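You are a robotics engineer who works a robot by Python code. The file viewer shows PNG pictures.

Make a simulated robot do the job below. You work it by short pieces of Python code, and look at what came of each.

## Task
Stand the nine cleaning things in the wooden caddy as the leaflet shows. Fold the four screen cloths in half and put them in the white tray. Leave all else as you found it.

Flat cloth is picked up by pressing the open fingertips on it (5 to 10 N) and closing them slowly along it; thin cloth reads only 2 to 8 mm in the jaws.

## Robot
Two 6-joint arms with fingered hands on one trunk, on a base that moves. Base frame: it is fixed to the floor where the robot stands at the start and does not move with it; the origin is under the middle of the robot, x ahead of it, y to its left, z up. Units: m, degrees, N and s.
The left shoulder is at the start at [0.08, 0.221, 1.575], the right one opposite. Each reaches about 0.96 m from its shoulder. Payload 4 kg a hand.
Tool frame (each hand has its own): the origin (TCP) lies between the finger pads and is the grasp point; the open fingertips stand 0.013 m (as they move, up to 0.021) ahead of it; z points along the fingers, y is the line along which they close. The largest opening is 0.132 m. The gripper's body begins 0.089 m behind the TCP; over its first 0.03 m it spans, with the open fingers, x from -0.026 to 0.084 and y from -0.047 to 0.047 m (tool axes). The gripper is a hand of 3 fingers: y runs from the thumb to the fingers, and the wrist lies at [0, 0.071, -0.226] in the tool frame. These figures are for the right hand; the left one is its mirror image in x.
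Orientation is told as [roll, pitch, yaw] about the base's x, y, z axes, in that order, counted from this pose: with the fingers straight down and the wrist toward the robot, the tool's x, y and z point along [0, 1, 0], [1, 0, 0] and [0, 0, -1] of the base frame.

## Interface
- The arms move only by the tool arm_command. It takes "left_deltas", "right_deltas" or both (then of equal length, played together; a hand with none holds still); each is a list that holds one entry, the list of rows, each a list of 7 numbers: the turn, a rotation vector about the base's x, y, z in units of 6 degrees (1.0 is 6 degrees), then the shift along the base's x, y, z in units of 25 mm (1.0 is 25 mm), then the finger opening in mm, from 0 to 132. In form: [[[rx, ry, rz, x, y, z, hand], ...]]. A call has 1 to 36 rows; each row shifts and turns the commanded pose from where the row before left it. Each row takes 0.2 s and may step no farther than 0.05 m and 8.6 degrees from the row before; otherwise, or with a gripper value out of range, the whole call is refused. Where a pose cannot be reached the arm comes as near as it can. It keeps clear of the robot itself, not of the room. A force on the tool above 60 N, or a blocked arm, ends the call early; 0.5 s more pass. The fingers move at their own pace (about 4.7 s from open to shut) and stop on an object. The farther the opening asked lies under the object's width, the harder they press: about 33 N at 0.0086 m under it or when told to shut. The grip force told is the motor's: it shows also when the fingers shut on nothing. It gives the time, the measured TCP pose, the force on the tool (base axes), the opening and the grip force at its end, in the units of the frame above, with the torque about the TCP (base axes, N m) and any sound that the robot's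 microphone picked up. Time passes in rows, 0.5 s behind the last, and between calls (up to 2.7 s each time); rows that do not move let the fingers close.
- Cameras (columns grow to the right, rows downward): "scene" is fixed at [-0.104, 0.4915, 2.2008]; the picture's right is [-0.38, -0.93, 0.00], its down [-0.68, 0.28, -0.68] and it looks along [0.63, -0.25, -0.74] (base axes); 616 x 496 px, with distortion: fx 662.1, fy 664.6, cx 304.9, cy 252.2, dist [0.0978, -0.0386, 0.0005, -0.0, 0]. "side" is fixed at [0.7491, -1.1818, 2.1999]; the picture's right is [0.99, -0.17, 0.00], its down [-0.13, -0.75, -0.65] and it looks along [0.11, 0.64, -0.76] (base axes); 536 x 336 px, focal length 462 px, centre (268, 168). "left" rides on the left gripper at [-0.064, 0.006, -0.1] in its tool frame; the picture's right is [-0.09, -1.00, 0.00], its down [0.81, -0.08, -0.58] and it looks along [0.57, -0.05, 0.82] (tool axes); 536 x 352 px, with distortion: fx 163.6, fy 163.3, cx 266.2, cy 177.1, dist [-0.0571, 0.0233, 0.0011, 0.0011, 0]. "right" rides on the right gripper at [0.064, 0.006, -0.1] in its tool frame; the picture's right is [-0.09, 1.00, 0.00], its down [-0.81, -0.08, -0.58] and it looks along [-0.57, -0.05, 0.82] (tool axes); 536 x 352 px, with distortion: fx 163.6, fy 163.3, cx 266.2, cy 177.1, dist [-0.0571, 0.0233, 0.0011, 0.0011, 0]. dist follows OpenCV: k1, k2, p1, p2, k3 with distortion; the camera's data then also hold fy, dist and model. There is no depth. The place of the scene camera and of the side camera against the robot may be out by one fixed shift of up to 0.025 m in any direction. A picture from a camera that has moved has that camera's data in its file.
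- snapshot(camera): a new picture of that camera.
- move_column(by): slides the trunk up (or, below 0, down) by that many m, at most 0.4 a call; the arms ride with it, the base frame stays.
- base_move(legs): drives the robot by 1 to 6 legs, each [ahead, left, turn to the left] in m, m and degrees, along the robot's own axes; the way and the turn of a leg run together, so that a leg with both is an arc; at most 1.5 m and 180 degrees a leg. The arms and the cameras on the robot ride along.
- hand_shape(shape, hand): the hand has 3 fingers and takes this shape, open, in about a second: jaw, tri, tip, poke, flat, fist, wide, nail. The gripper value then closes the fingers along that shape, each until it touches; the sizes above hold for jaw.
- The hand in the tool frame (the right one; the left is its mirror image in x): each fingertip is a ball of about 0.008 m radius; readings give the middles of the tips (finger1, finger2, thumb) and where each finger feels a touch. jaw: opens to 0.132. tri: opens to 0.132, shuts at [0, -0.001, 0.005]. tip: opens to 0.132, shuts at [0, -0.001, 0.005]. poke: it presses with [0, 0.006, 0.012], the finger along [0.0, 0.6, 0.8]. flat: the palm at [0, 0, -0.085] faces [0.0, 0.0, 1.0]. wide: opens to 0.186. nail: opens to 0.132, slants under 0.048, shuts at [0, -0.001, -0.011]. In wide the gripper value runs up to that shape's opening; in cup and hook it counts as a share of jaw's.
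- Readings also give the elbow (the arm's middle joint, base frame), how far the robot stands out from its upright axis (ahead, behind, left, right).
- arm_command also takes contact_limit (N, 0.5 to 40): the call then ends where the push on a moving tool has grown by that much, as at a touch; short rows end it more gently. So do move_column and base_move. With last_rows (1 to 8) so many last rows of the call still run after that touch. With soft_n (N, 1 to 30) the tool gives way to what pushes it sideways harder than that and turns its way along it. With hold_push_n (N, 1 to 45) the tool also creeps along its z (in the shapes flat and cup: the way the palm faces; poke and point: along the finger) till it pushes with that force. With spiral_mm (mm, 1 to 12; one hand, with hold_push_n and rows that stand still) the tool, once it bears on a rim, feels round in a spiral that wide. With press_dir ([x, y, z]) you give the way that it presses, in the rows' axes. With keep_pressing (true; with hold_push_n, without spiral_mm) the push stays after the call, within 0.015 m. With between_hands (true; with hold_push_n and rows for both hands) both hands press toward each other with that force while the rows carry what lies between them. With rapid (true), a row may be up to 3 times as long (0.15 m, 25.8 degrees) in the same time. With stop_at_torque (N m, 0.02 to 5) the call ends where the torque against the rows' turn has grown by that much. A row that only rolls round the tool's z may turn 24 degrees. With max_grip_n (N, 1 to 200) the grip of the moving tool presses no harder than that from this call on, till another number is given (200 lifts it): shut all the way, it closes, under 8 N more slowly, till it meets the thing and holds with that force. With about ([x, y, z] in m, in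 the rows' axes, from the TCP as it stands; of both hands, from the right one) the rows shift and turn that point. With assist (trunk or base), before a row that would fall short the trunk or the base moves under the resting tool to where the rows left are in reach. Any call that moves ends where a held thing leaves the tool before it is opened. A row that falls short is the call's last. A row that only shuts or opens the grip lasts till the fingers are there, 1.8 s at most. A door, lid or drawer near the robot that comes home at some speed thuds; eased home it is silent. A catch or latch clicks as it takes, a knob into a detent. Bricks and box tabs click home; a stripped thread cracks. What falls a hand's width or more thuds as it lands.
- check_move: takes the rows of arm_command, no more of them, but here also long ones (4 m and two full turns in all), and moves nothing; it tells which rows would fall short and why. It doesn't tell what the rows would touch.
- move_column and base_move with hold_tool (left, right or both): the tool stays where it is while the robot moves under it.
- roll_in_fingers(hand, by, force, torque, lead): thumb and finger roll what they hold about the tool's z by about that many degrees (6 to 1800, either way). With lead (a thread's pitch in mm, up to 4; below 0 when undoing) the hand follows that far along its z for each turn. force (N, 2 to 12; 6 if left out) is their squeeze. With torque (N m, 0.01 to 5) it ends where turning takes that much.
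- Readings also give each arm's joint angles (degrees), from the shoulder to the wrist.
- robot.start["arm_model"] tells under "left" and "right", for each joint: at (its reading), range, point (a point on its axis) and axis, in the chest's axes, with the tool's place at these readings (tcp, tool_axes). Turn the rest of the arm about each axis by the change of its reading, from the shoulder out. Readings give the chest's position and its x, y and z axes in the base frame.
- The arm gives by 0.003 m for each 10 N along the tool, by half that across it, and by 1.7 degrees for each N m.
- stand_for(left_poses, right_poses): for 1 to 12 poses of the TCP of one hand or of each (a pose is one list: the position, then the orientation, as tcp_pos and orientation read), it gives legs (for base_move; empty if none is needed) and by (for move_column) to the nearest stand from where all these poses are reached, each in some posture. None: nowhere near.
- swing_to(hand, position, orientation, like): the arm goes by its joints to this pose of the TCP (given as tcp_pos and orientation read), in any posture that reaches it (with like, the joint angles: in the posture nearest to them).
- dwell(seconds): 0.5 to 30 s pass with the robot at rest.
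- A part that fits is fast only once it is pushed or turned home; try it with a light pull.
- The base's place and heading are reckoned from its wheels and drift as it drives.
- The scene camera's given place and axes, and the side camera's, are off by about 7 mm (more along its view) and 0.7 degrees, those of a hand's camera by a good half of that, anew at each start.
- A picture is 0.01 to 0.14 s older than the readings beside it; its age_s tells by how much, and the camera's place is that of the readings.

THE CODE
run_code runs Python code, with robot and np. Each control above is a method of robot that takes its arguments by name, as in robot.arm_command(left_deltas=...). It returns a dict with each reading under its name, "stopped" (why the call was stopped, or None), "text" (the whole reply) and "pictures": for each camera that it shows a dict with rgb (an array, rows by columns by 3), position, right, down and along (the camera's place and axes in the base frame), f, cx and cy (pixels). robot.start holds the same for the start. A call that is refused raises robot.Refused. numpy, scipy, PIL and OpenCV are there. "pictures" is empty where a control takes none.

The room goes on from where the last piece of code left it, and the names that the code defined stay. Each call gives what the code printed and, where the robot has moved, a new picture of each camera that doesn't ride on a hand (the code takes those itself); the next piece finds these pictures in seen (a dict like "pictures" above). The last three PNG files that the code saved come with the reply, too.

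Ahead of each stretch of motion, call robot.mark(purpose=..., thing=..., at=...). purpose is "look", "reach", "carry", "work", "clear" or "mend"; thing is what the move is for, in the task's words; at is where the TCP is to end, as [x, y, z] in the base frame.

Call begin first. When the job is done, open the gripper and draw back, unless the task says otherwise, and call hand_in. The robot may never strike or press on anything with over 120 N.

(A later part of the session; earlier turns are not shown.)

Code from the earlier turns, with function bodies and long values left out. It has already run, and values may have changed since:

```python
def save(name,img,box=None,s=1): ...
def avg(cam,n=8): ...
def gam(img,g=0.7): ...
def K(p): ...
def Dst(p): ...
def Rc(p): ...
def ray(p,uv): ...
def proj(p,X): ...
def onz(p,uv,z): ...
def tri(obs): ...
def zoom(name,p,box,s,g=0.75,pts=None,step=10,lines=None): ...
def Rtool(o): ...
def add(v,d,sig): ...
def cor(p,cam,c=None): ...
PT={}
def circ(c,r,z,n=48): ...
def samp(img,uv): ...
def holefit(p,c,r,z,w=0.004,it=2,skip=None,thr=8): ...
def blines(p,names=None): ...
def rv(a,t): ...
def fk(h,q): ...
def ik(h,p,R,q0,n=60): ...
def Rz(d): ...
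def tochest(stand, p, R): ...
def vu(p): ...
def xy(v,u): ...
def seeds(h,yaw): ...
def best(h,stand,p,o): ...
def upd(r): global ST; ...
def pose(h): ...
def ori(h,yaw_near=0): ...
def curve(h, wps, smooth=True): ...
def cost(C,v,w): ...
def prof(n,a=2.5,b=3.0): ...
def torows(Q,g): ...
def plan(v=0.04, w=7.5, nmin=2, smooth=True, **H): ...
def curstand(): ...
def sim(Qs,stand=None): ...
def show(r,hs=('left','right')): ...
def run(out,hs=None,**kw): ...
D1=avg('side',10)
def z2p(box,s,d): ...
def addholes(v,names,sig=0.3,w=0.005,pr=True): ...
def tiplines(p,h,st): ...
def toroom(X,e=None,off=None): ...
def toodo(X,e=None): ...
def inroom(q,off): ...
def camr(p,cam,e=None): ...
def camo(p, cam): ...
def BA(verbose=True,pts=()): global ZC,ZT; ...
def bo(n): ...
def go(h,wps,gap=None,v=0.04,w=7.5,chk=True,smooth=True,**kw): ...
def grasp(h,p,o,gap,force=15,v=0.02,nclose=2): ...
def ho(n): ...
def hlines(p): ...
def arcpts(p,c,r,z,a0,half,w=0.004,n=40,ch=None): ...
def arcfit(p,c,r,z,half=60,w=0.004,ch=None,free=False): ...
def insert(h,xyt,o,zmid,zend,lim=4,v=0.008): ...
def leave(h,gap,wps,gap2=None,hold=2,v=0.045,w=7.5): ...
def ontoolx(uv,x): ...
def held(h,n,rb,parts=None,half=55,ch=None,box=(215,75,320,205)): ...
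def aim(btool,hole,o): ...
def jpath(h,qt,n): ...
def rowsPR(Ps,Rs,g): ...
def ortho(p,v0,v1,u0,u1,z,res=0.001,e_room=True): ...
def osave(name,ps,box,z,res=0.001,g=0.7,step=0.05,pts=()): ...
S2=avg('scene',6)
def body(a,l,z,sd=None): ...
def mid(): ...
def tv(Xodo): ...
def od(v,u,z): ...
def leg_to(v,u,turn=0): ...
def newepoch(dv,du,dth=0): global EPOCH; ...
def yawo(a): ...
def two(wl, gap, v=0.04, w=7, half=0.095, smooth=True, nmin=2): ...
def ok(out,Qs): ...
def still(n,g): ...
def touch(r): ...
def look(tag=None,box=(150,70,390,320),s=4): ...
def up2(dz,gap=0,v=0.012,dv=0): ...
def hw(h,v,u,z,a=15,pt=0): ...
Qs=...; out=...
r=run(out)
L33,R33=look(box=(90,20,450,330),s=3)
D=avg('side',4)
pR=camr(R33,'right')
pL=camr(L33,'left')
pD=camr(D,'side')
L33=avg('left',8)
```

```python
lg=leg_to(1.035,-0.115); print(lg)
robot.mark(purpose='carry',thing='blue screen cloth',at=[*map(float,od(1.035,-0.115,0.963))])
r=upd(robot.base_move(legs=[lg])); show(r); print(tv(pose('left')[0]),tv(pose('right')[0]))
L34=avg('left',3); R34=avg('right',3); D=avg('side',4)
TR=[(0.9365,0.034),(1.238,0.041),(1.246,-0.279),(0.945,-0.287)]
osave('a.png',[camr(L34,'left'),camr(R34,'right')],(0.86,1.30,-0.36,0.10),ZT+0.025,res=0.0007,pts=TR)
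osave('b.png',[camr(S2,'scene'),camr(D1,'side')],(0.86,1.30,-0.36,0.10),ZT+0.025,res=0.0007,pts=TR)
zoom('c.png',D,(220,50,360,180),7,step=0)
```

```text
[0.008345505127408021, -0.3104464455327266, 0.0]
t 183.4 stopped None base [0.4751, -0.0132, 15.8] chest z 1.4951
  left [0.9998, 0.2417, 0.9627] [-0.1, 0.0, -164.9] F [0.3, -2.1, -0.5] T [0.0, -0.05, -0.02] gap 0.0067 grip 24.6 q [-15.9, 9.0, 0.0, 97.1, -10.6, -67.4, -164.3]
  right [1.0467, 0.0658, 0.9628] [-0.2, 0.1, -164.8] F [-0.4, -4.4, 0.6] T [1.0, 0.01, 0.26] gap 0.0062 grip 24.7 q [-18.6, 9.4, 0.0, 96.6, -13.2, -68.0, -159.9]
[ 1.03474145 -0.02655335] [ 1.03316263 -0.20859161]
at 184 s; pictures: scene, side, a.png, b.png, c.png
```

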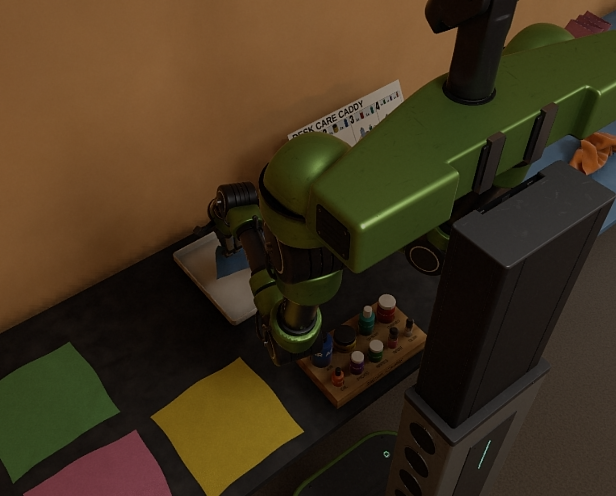

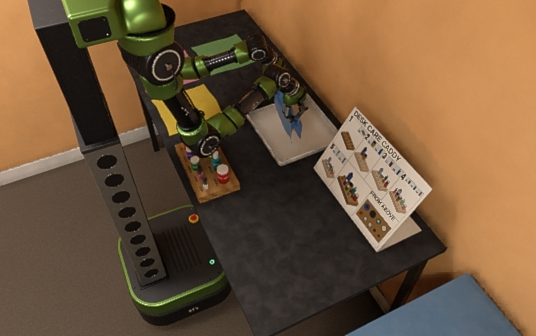

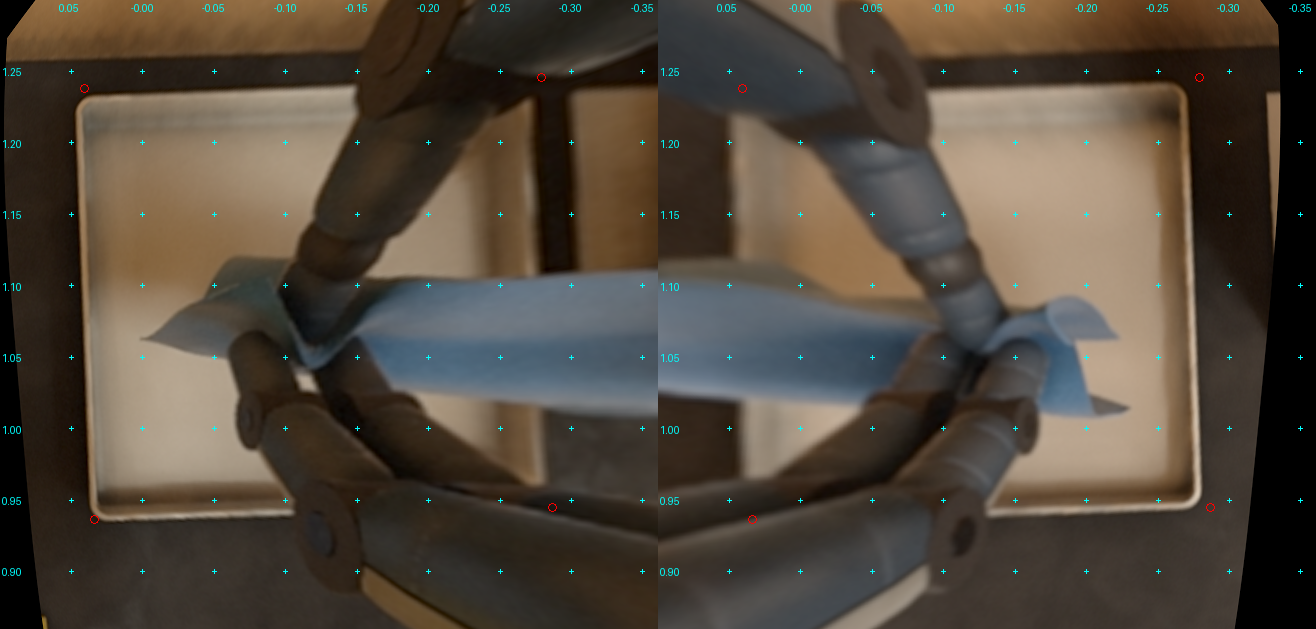

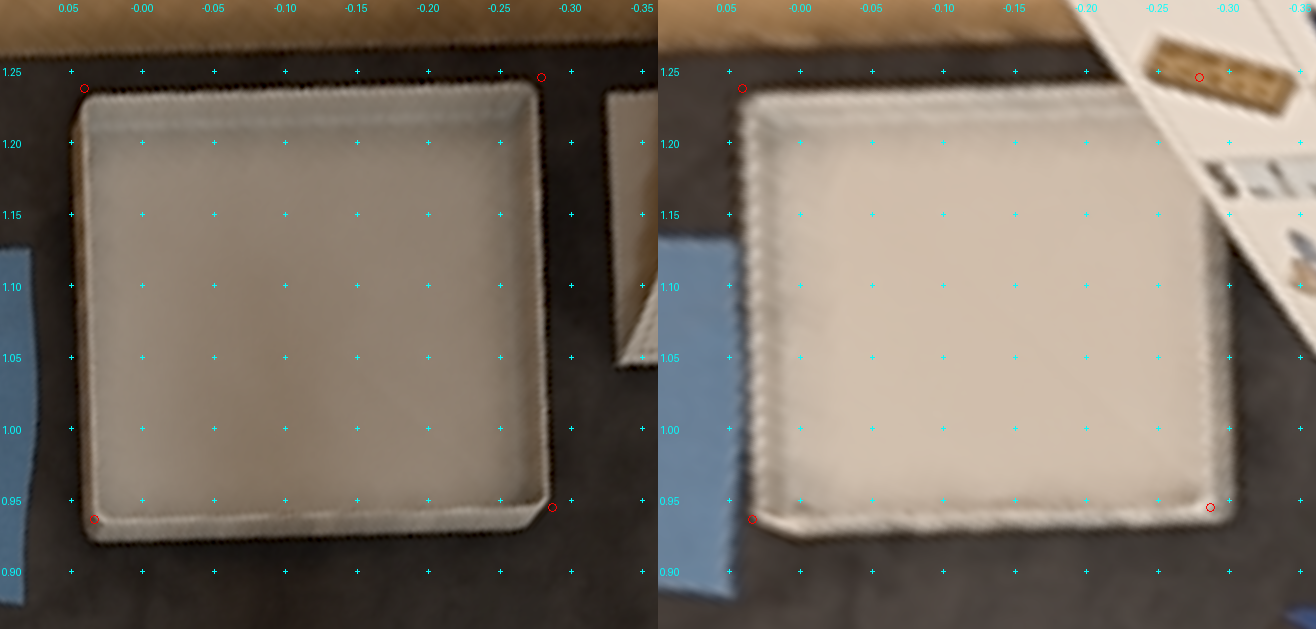

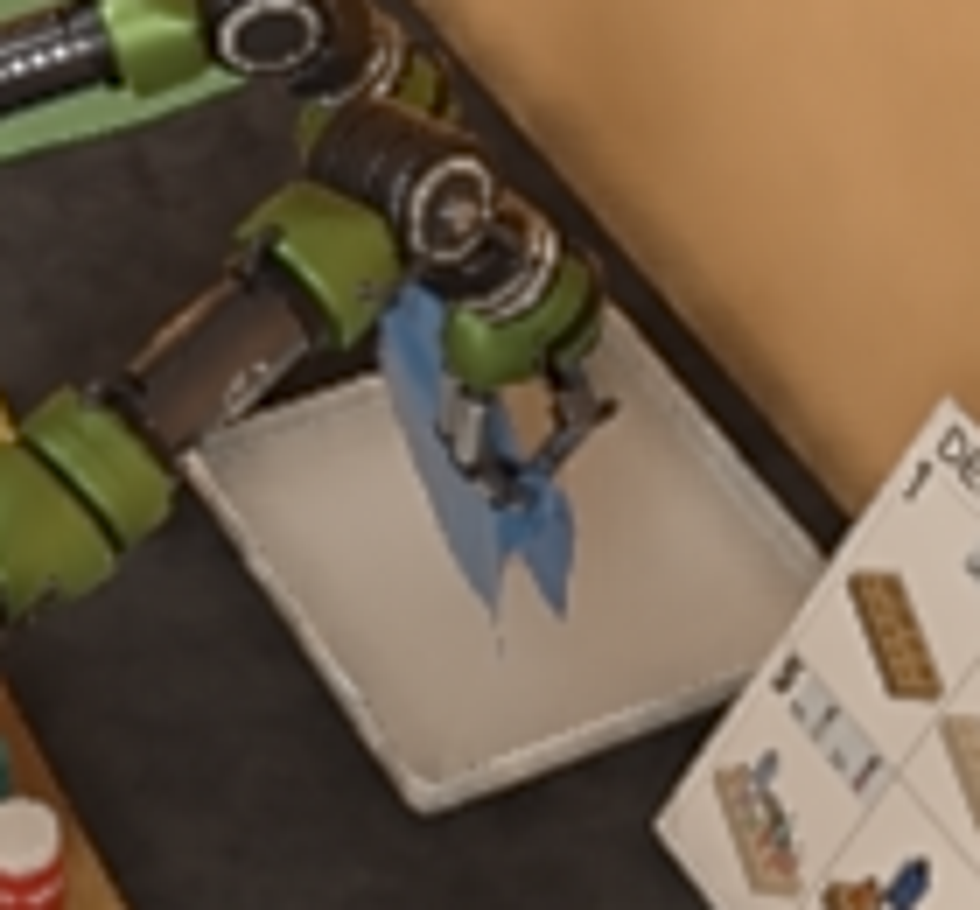

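```python
newepoch(0.0,-0.004)
HF=0.0905
out,Qs=two([(1.13,-0.119,0.955,16.3,12),(1.195,-0.118,0.922,16.5,20)],0,v=0.022,half=HF); sim(Qs); ok(out,Qs)
robot.mark(purpose='work',thing='blue screen cloth',at=[*map(float,od(1.085,-0.12,0.833))])
r=run(out)
L35,R35=look(box=(90,20,450,330),s=3)
D=avg('side',4); zoom('c.png',D,(230,50,370,180),7,step=0)
```

```text
left rows 11 min margin 8 at 0 max err 0.0001 elbow z 1.13 q end [ -13.   23.   63.  -26.  -30. -150.]
right rows 11 min margin 12 at 3 max err 0.0001 elbow z 1.13 q end [ -15.   25.   61.  -26.  -29. -150.]
t 186.3 stopped None base [0.4751, -0.0131, 15.8] chest z 1.4951
  left [1.1505, 0.2873, 0.9215] [0.2, 19.8, -163.2] F [-0.5, -1.9, 0.1] T [0.12, -0.1, 0.08] gap 0.0065 grip 24.9 q [-13.4, 22.2, 0.0, 65.6, -24.3, -30.9, -151.4]
  right [1.2036, 0.1142, 0.9217] [-0.2, 19.9, -163.2] F [0.2, -5.5, 0.3] T [0.86, 0.1, 0.63] gap 0.006 grip 25.5 q [-15.4, 23.7, 0.0, 63.3, -25.3, -30.2, -150.4]
at 187 s; pictures: scene, side, a.png, b.png, c.png
```

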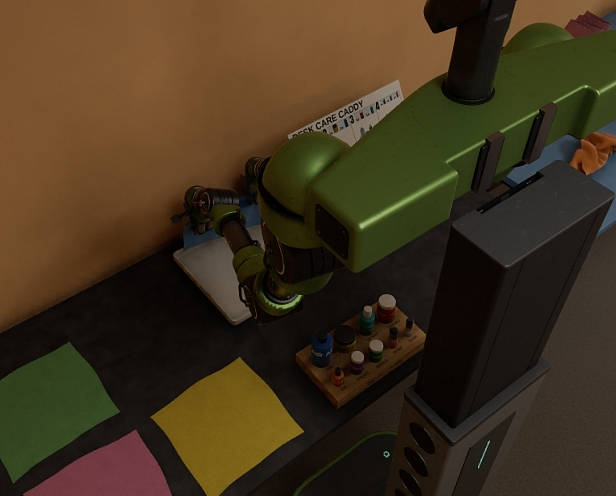

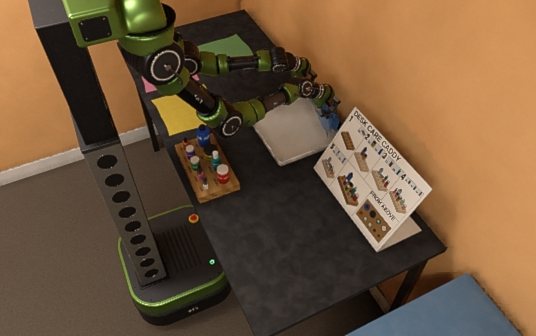

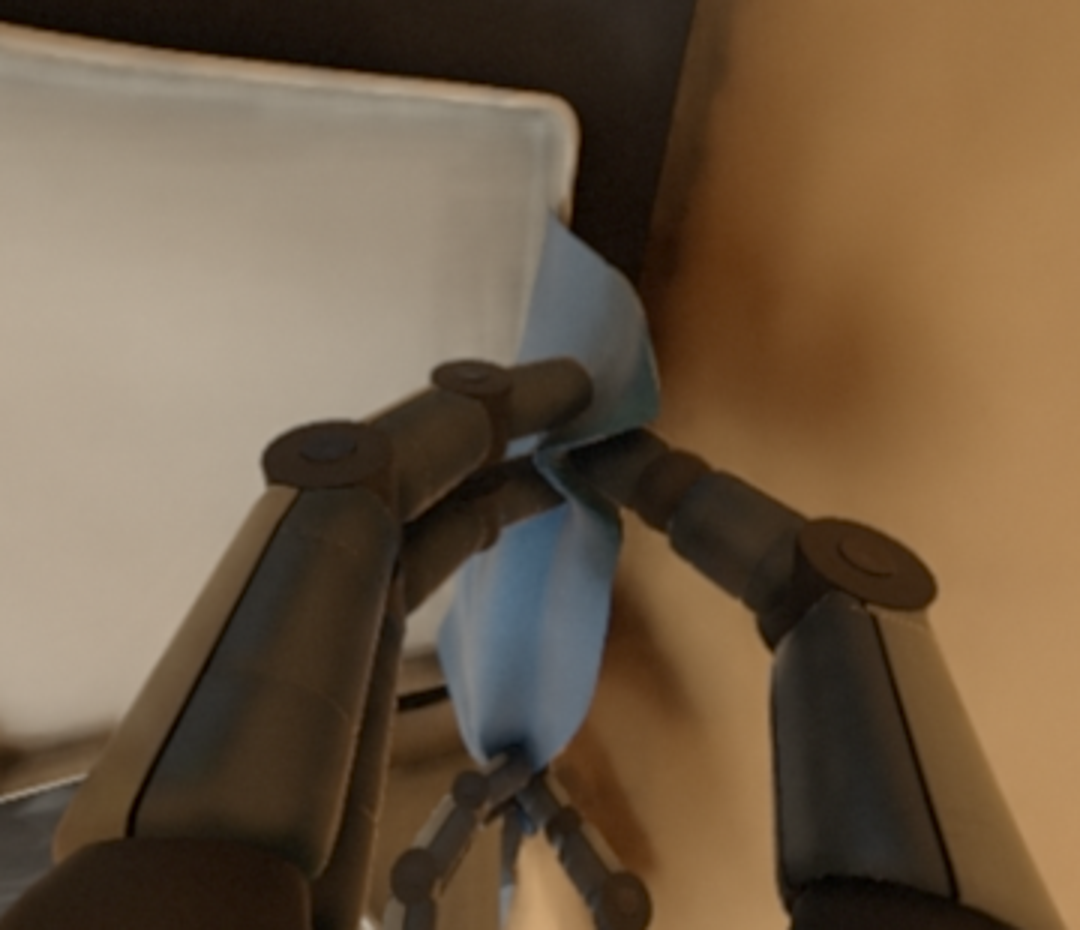

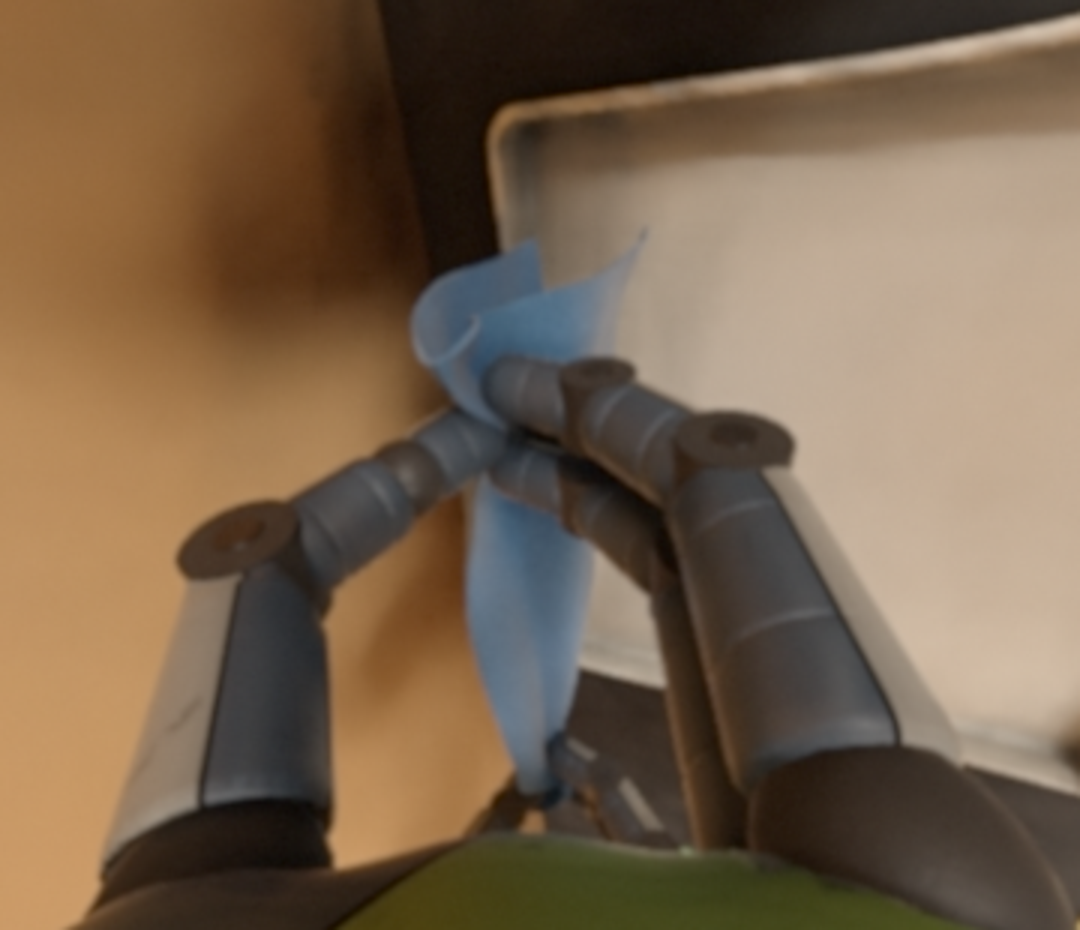

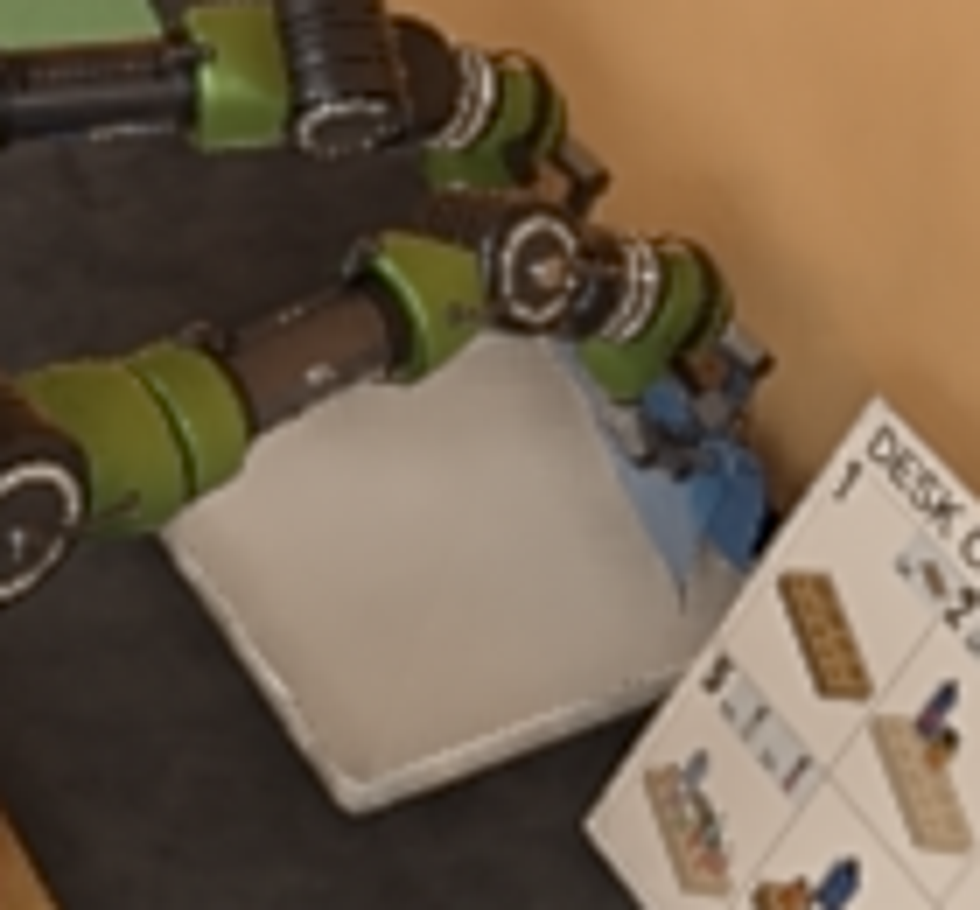

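```python
out,Qs=two([(1.178,-0.118,0.90,16.5,22),(1.138,-0.119,0.868,16.5,29),(1.078,-0.12,0.835,16.5,36)],0,v=0.012,half=HF); sim(Qs); ok(out,Qs)
r=run(out)
L36,R36=look(box=(90,20,450,330),s=3)
D=avg('side',4); zoom('c.png',D,(230,50,370,180),7,step=0)
```

```text
left rows 15 min margin 21 at 0 max err 0.0001 elbow z 1.12 q end [ -20.    3.   68. -101.  -20.  -73.]
right rows 15 min margin 22 at 0 max err 0.0001 elbow z 1.12 q end [ -22.    4.   67. -102.  -20.  -72.]
t 190.3 stopped None base [0.4751, -0.0131, 15.8] chest z 1.4951
  left [1.0397, 0.2535, 0.8356] [-0.2, 36.1, -162.9] F [0.5, -2.4, -0.3] T [0.18, 0.03, 0.24] gap 0.006 grip 25.1 q [-20.2, 2.1, 0.0, 69.3, -99.9, -21.2, -74.2]
  right [1.0912, 0.0808, 0.8353] [0.3, 35.9, -163.0] F [1.3, -5.3, -0.1] T [0.66, 0.16, 0.79] gap 0.0058 grip 24.3 q [-21.9, 3.3, 0.0, 68.0, -99.9, -20.7, -74.3]
at 190 s; pictures: scene, side, a.png, b.png, c.png
```

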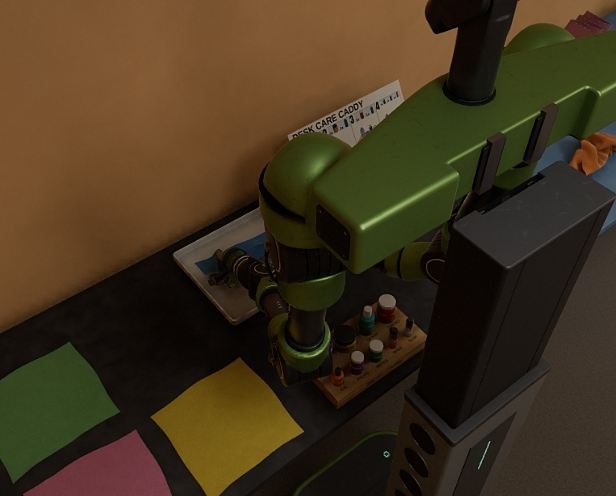

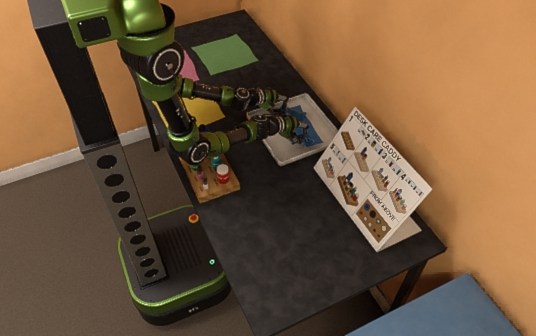

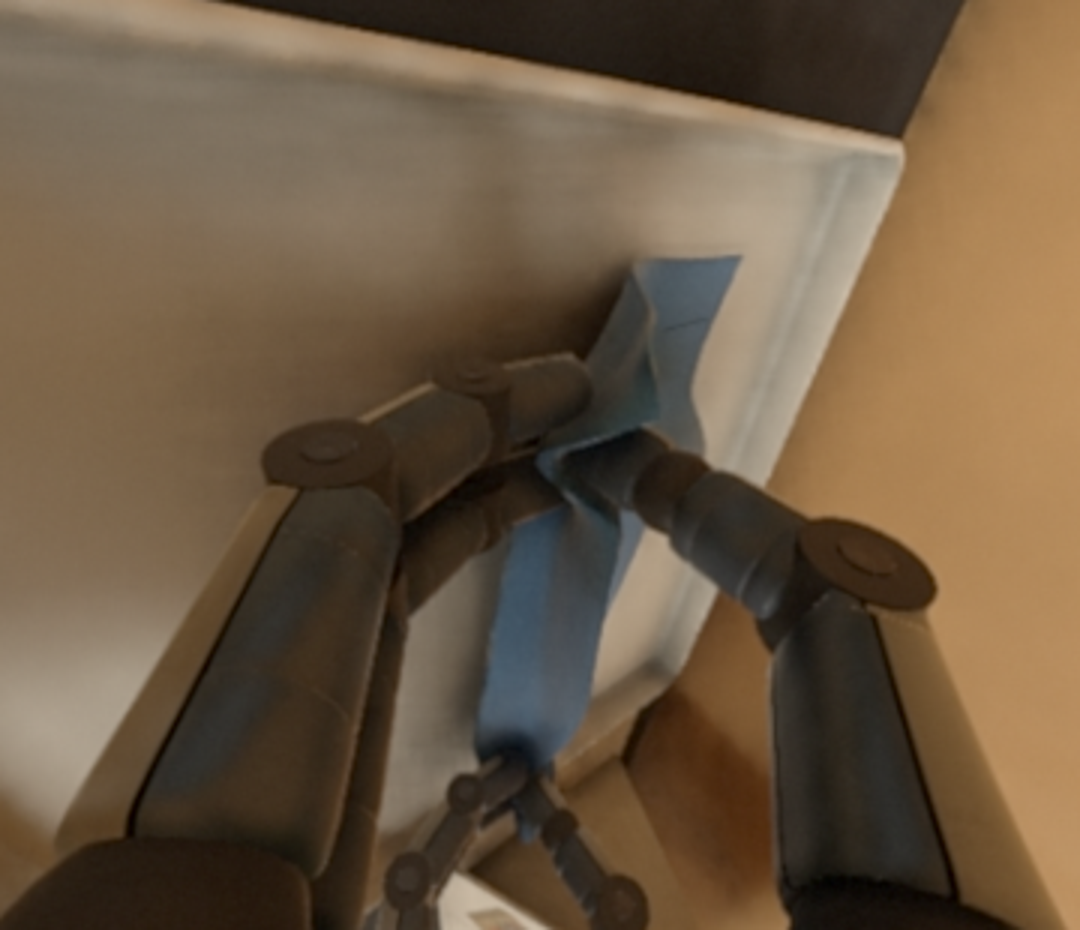

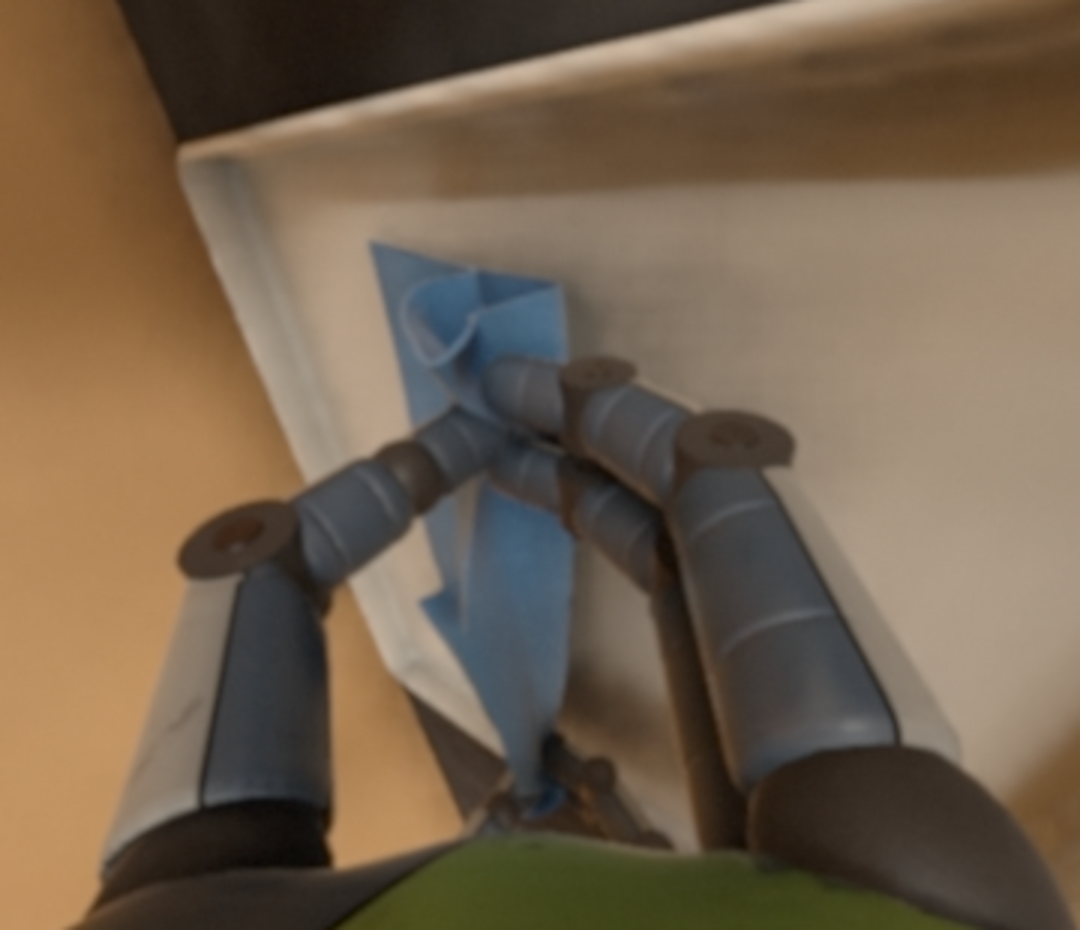

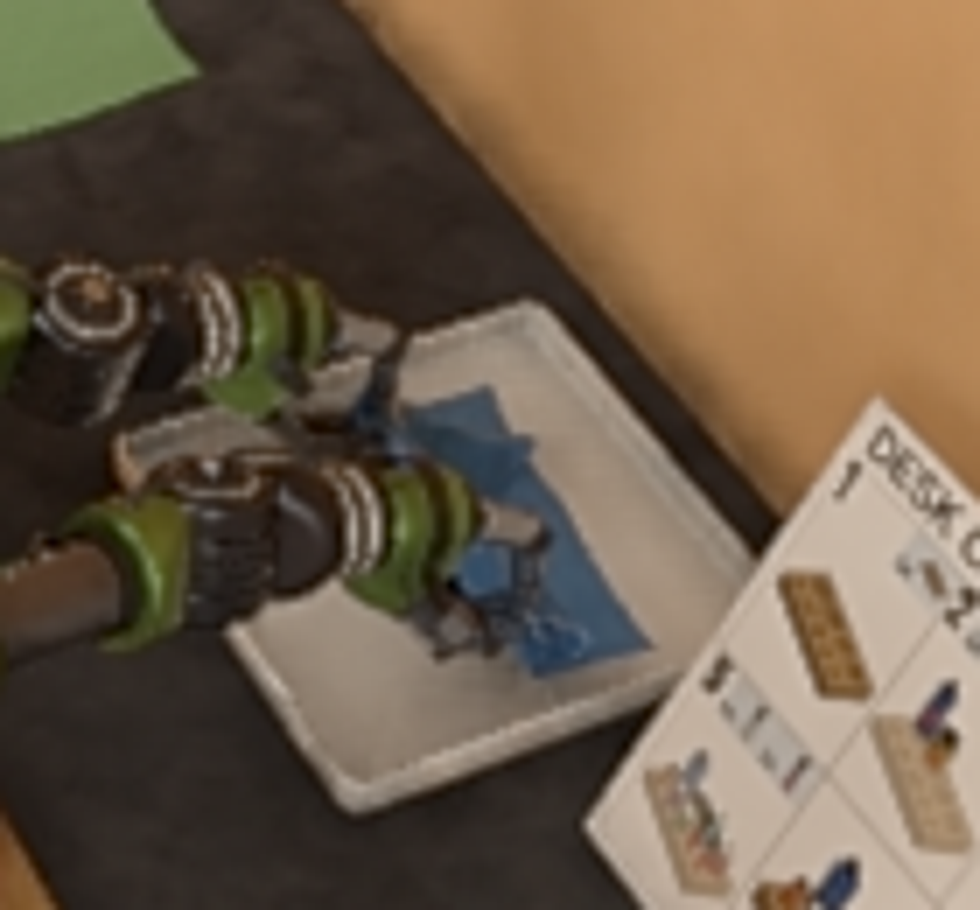

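```python
L36=avg('left',6); R36=avg('right',6); D=avg('side',8); S=avg('scene',6)
tp=[tv(pose(h)[0]) for h in('left','right')]
osave('a.png',[camr(L36,'left'),camr(R36,'right')],(0.95,1.28,-0.30,0.06),ZT+0.007,res=0.0005,pts=tp,g=0.6)
osave('b.png',[camr(S,'scene'),camr(D,'side')],(0.95,1.28,-0.30,0.06),ZT+0.007,res=0.0005,pts=tp,g=0.6)
zoom('c.png',R36,(200,85,300,200),9,step=0,g=.8)
```

```text
at 190 s; pictures: a.png, b.png, c.png
```

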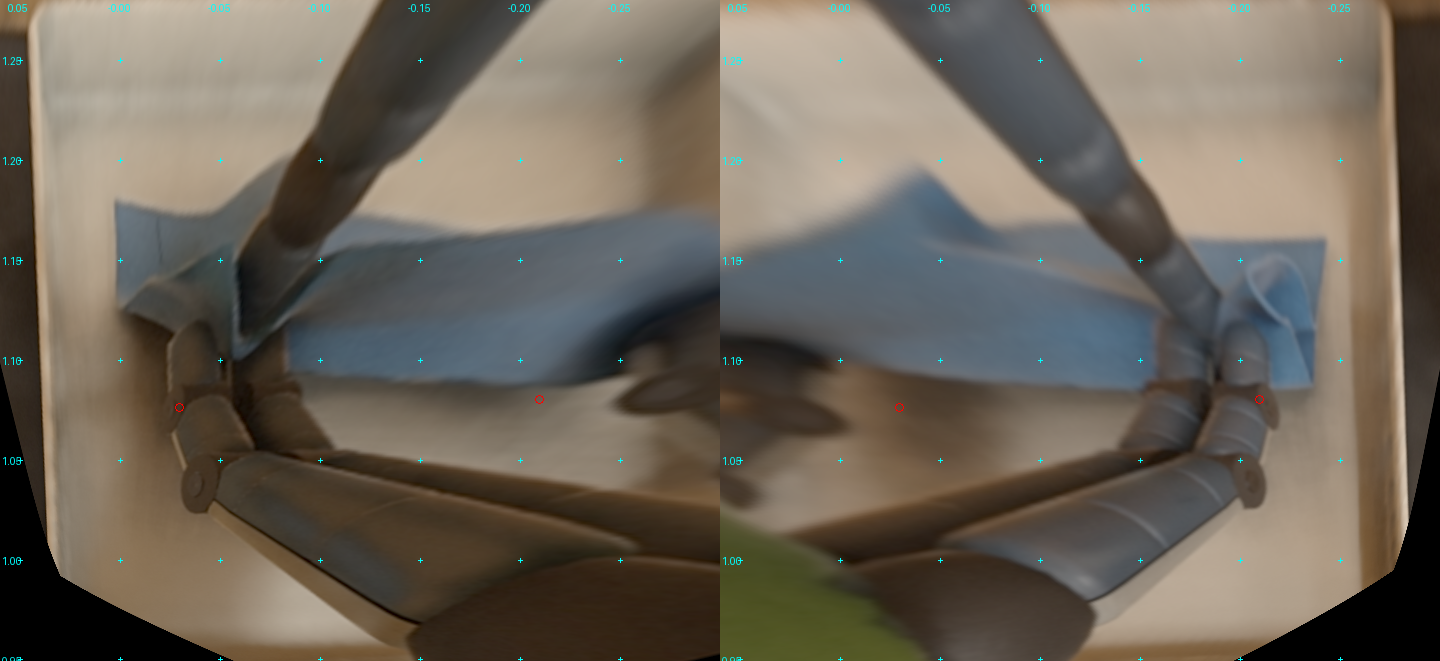

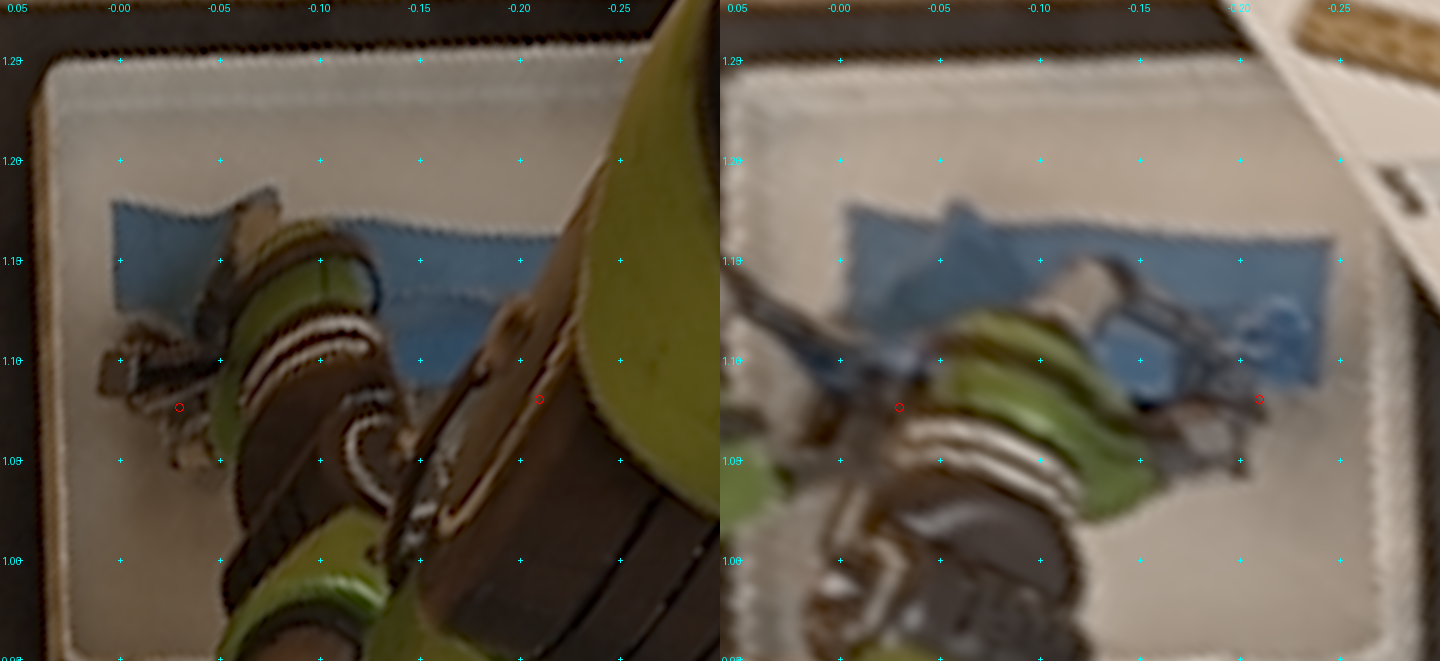

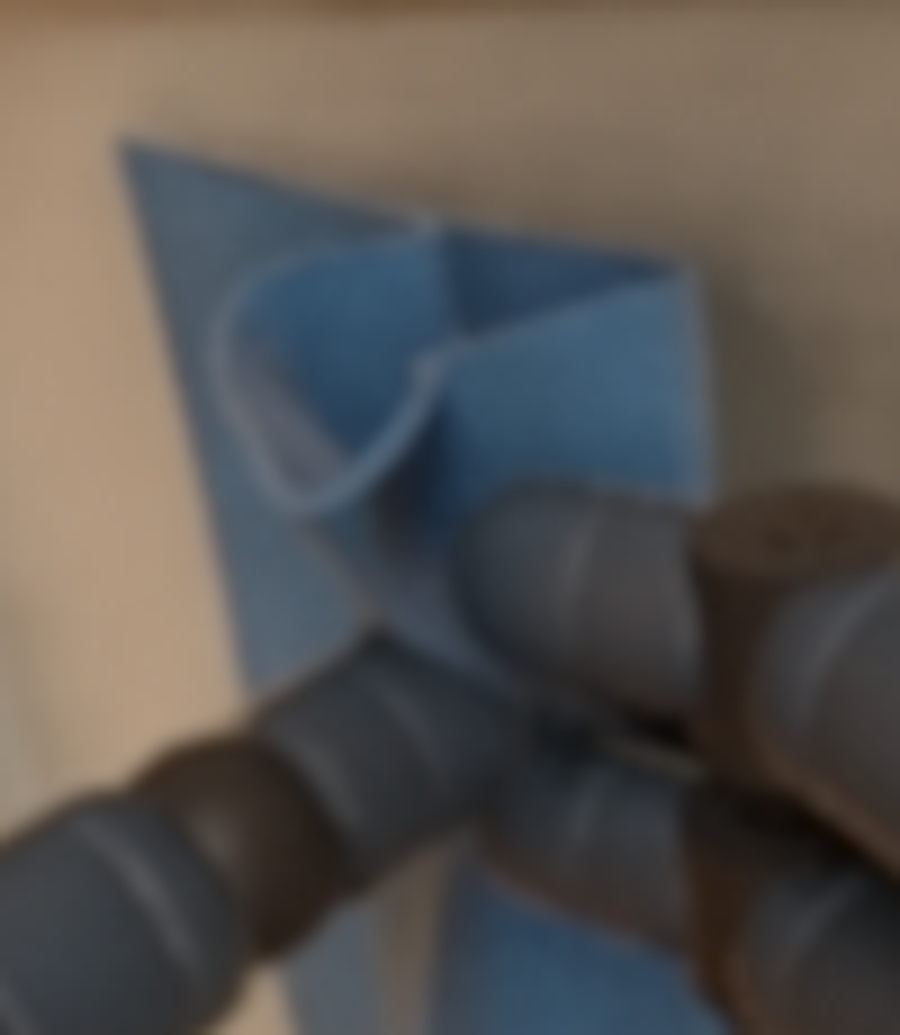

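```python
out,Qs=two([(1.066,-0.12,0.832,16.5,28),(1.04,-0.12,0.828,16.5,15),(1.012,-0.12,0.832,16.5,8),(1.012,-0.12,0.88,16,2),(1.03,-0.12,0.95,15.5,0)],26,v=0.013,w=4,half=HF)
for h in('left','right'):
    rows=out[h+'_deltas'][0]
    for i,rw in enumerate(rows):
        if Qs[h][i,2]>0.85: rw[6]=64.
    out[h+'_deltas'][0]=still(1,26)+rows
sim(Qs); ok(out,Qs)
robot.mark(purpose='clear',thing='blue screen cloth',at=[*map(float,od(1.03,-0.12,0.95))])
r=run(out)
def trayview(z=0.007):
    L=avg('left',4); R=avg('right',4); D=avg('side',4); S=avg('scene',4)
    osave('a.png',[camr(L,'left'),camr(R,'right')],(0.92,1.26,-0.30,0.06),ZT+z,res=0.0005,g=0.7)
    osave('b.png',[camr(S,'scene'),camr(D,'side')],(0.92,1.26,-0.30,0.06),ZT+z,res=0.0005,g=0.7)
    zoom('c.png',D,(240,80,350,175),9,step=0); return L,R,S,D
L37,R37,S37,D37=trayview()
```

```text
left rows 20 min margin 9 at 20 max err 0.0001 elbow z 1.12 q end [ -16.    9.   95.  -11.  -65. -163.]
right rows 20 min margin 12 at 20 max err 0.0001 elbow z 1.12 q end [ -19.   10.   94.  -13.  -66. -160.]
t 195.9 stopped None base [0.4751, -0.0131, 15.8] chest z 1.4951
  left [0.994, 0.2417, 0.9494] [0.2, 0.1, -163.9] F [-0.6, -0.4, -0.3] T [0.07, -0.12, -0.01] gap 0.0631 grip 0.0 q [-16.1, 7.9, 0.0, 96.4, -11.4, -65.6, -162.5]
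  right [1.0441, 0.0671, 0.9501] [-0.1, 0.4, -163.8] F [-0.4, -6.5, 0.5] T [0.98, -0.06, 0.25] gap 0.0631 grip 0.2 q [-18.7, 8.6, 0.0, 95.4, -13.0, -65.5, -160.3]
at 196 s; pictures: scene, side, a.png, b.png, c.png
```

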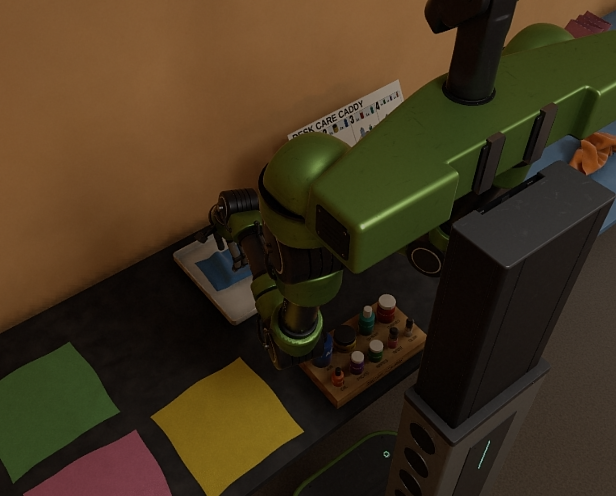

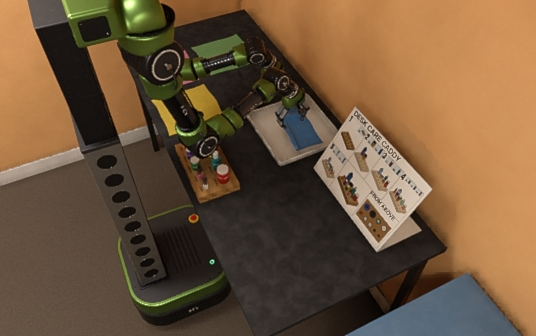

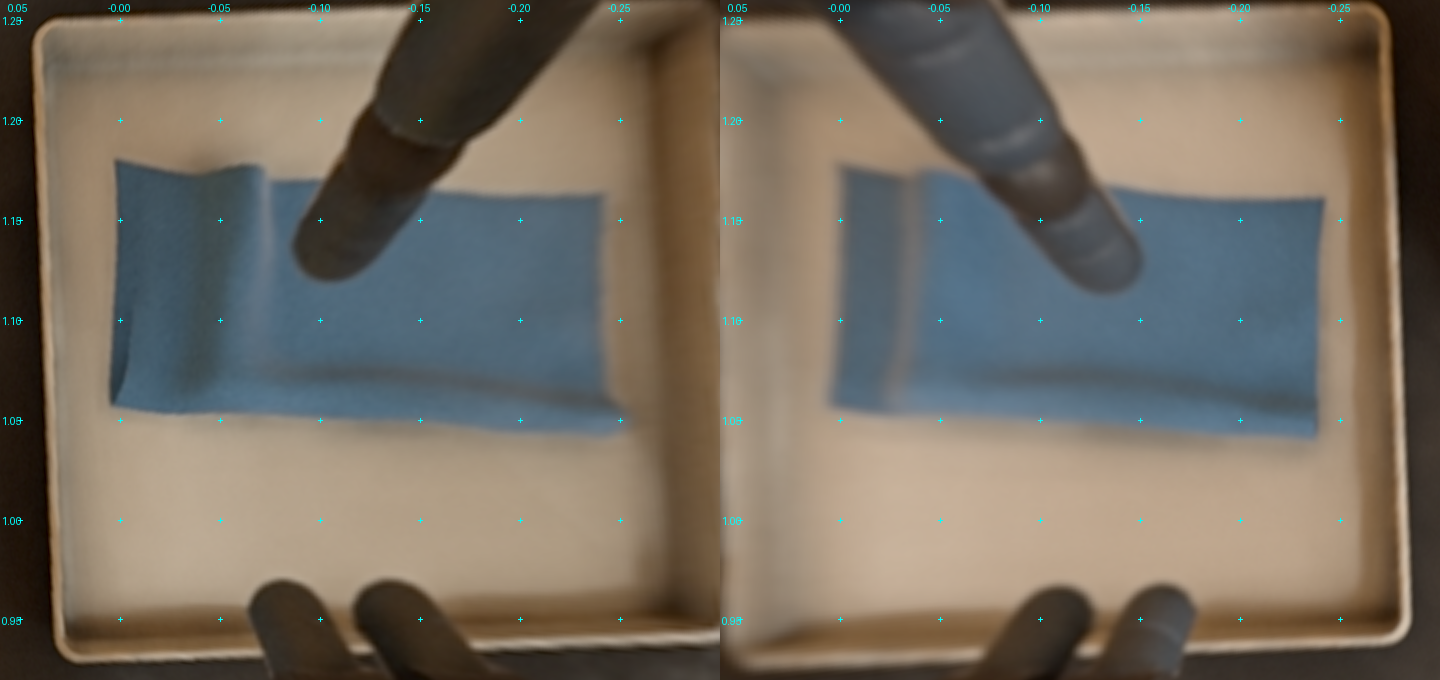

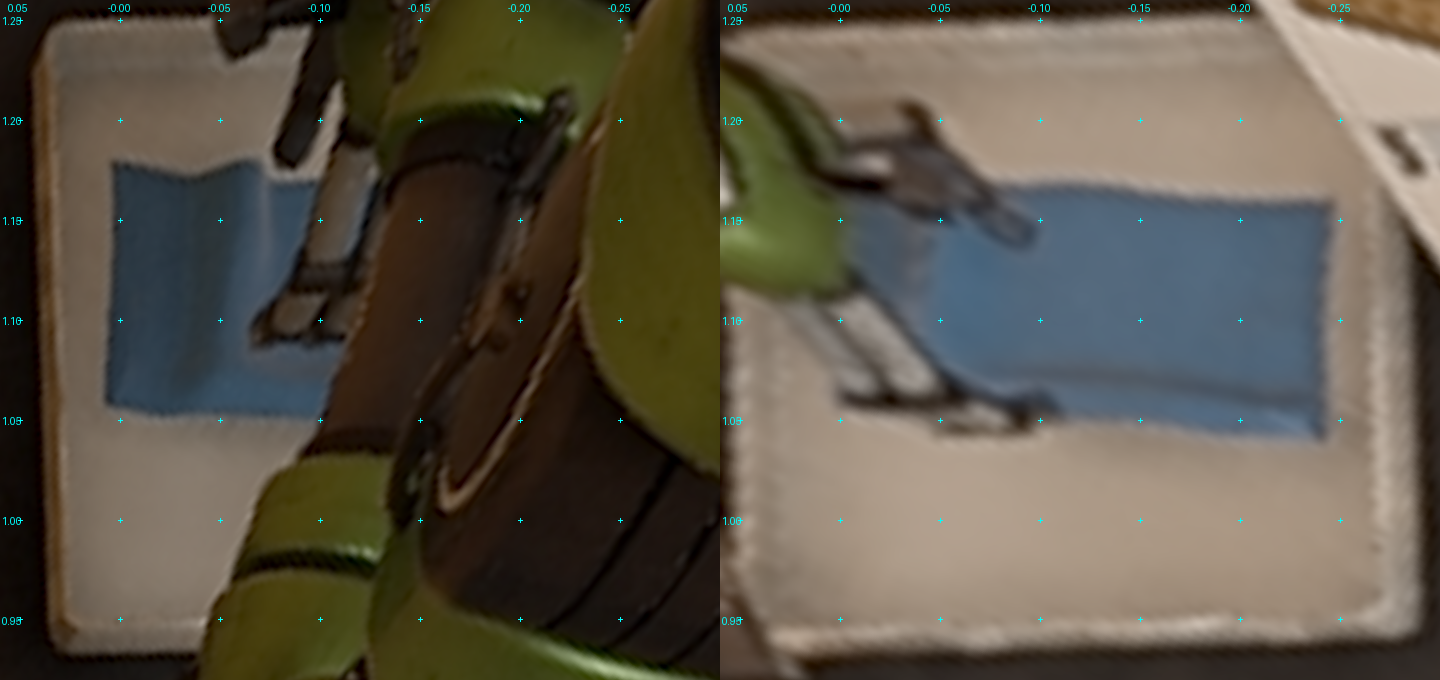

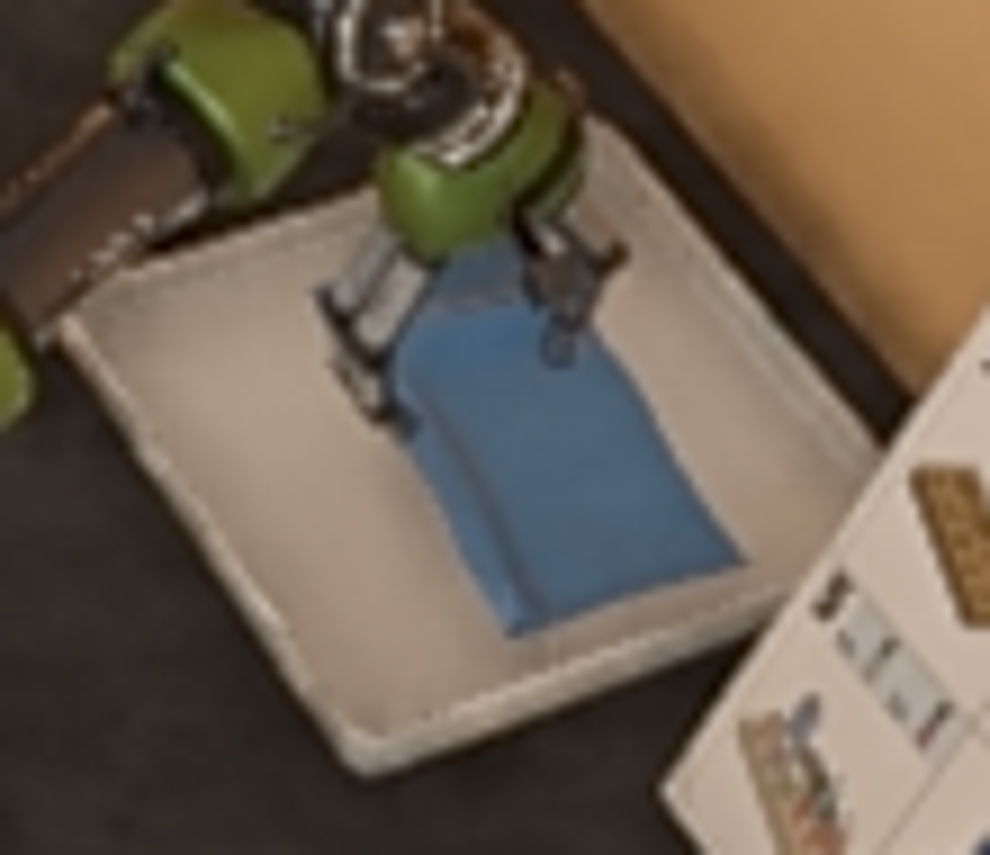

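```python
print(tv(mid()),vu(toroom([*curstand()[:2],0])))
lg=leg_to(0.95,0.467); print(lg)
robot.mark(purpose='reach',thing='green screen cloth',at=[*map(float,od(0.95,0.467,0.95))])
r=upd(robot.base_move(legs=[lg])); show(r); print(tv(pose('left')[0]),tv(pose('right')[0]))
L38=avg('left',3); R38=avg('right',3)
osave('a.png',[camr(L38,'left'),camr(R38,'right')],(0.78,1.22,0.27,0.72),ZT+0.003,res=0.00065,pts=[vu(PT[k]) for k in PT if k.startswith('t_')])
```

```text
[ 1.03007625 -0.1198287 ] [ 0.46116814 -0.13660425]
[-0.07624714906295298, 0.5873384926798715, 0.0]
t 199.4 stopped None base [0.256, 0.506, 16.1] chest z 1.4951
  left [0.7702, 0.7634, 0.9495] [0.1, 0.1, -163.6] F [-0.2, -0.2, -0.3] T [0.03, -0.06, -0.01] gap 0.0631 grip 0.1 q [-16.1, 7.9, 0.0, 96.3, -11.4, -65.6, -162.5]
  right [0.8207, 0.589, 0.9498] [-0.2, 0.4, -163.6] F [0.2, -6.5, 1.0] T [0.96, 0.06, 0.29] gap 0.0631 grip 0.1 q [-18.7, 8.6, 0.0, 95.4, -13.0, -65.5, -160.3]
[0.95218468 0.53342487] [0.95447517 0.35187497]
at 199 s; pictures: scene, side, a.png
```

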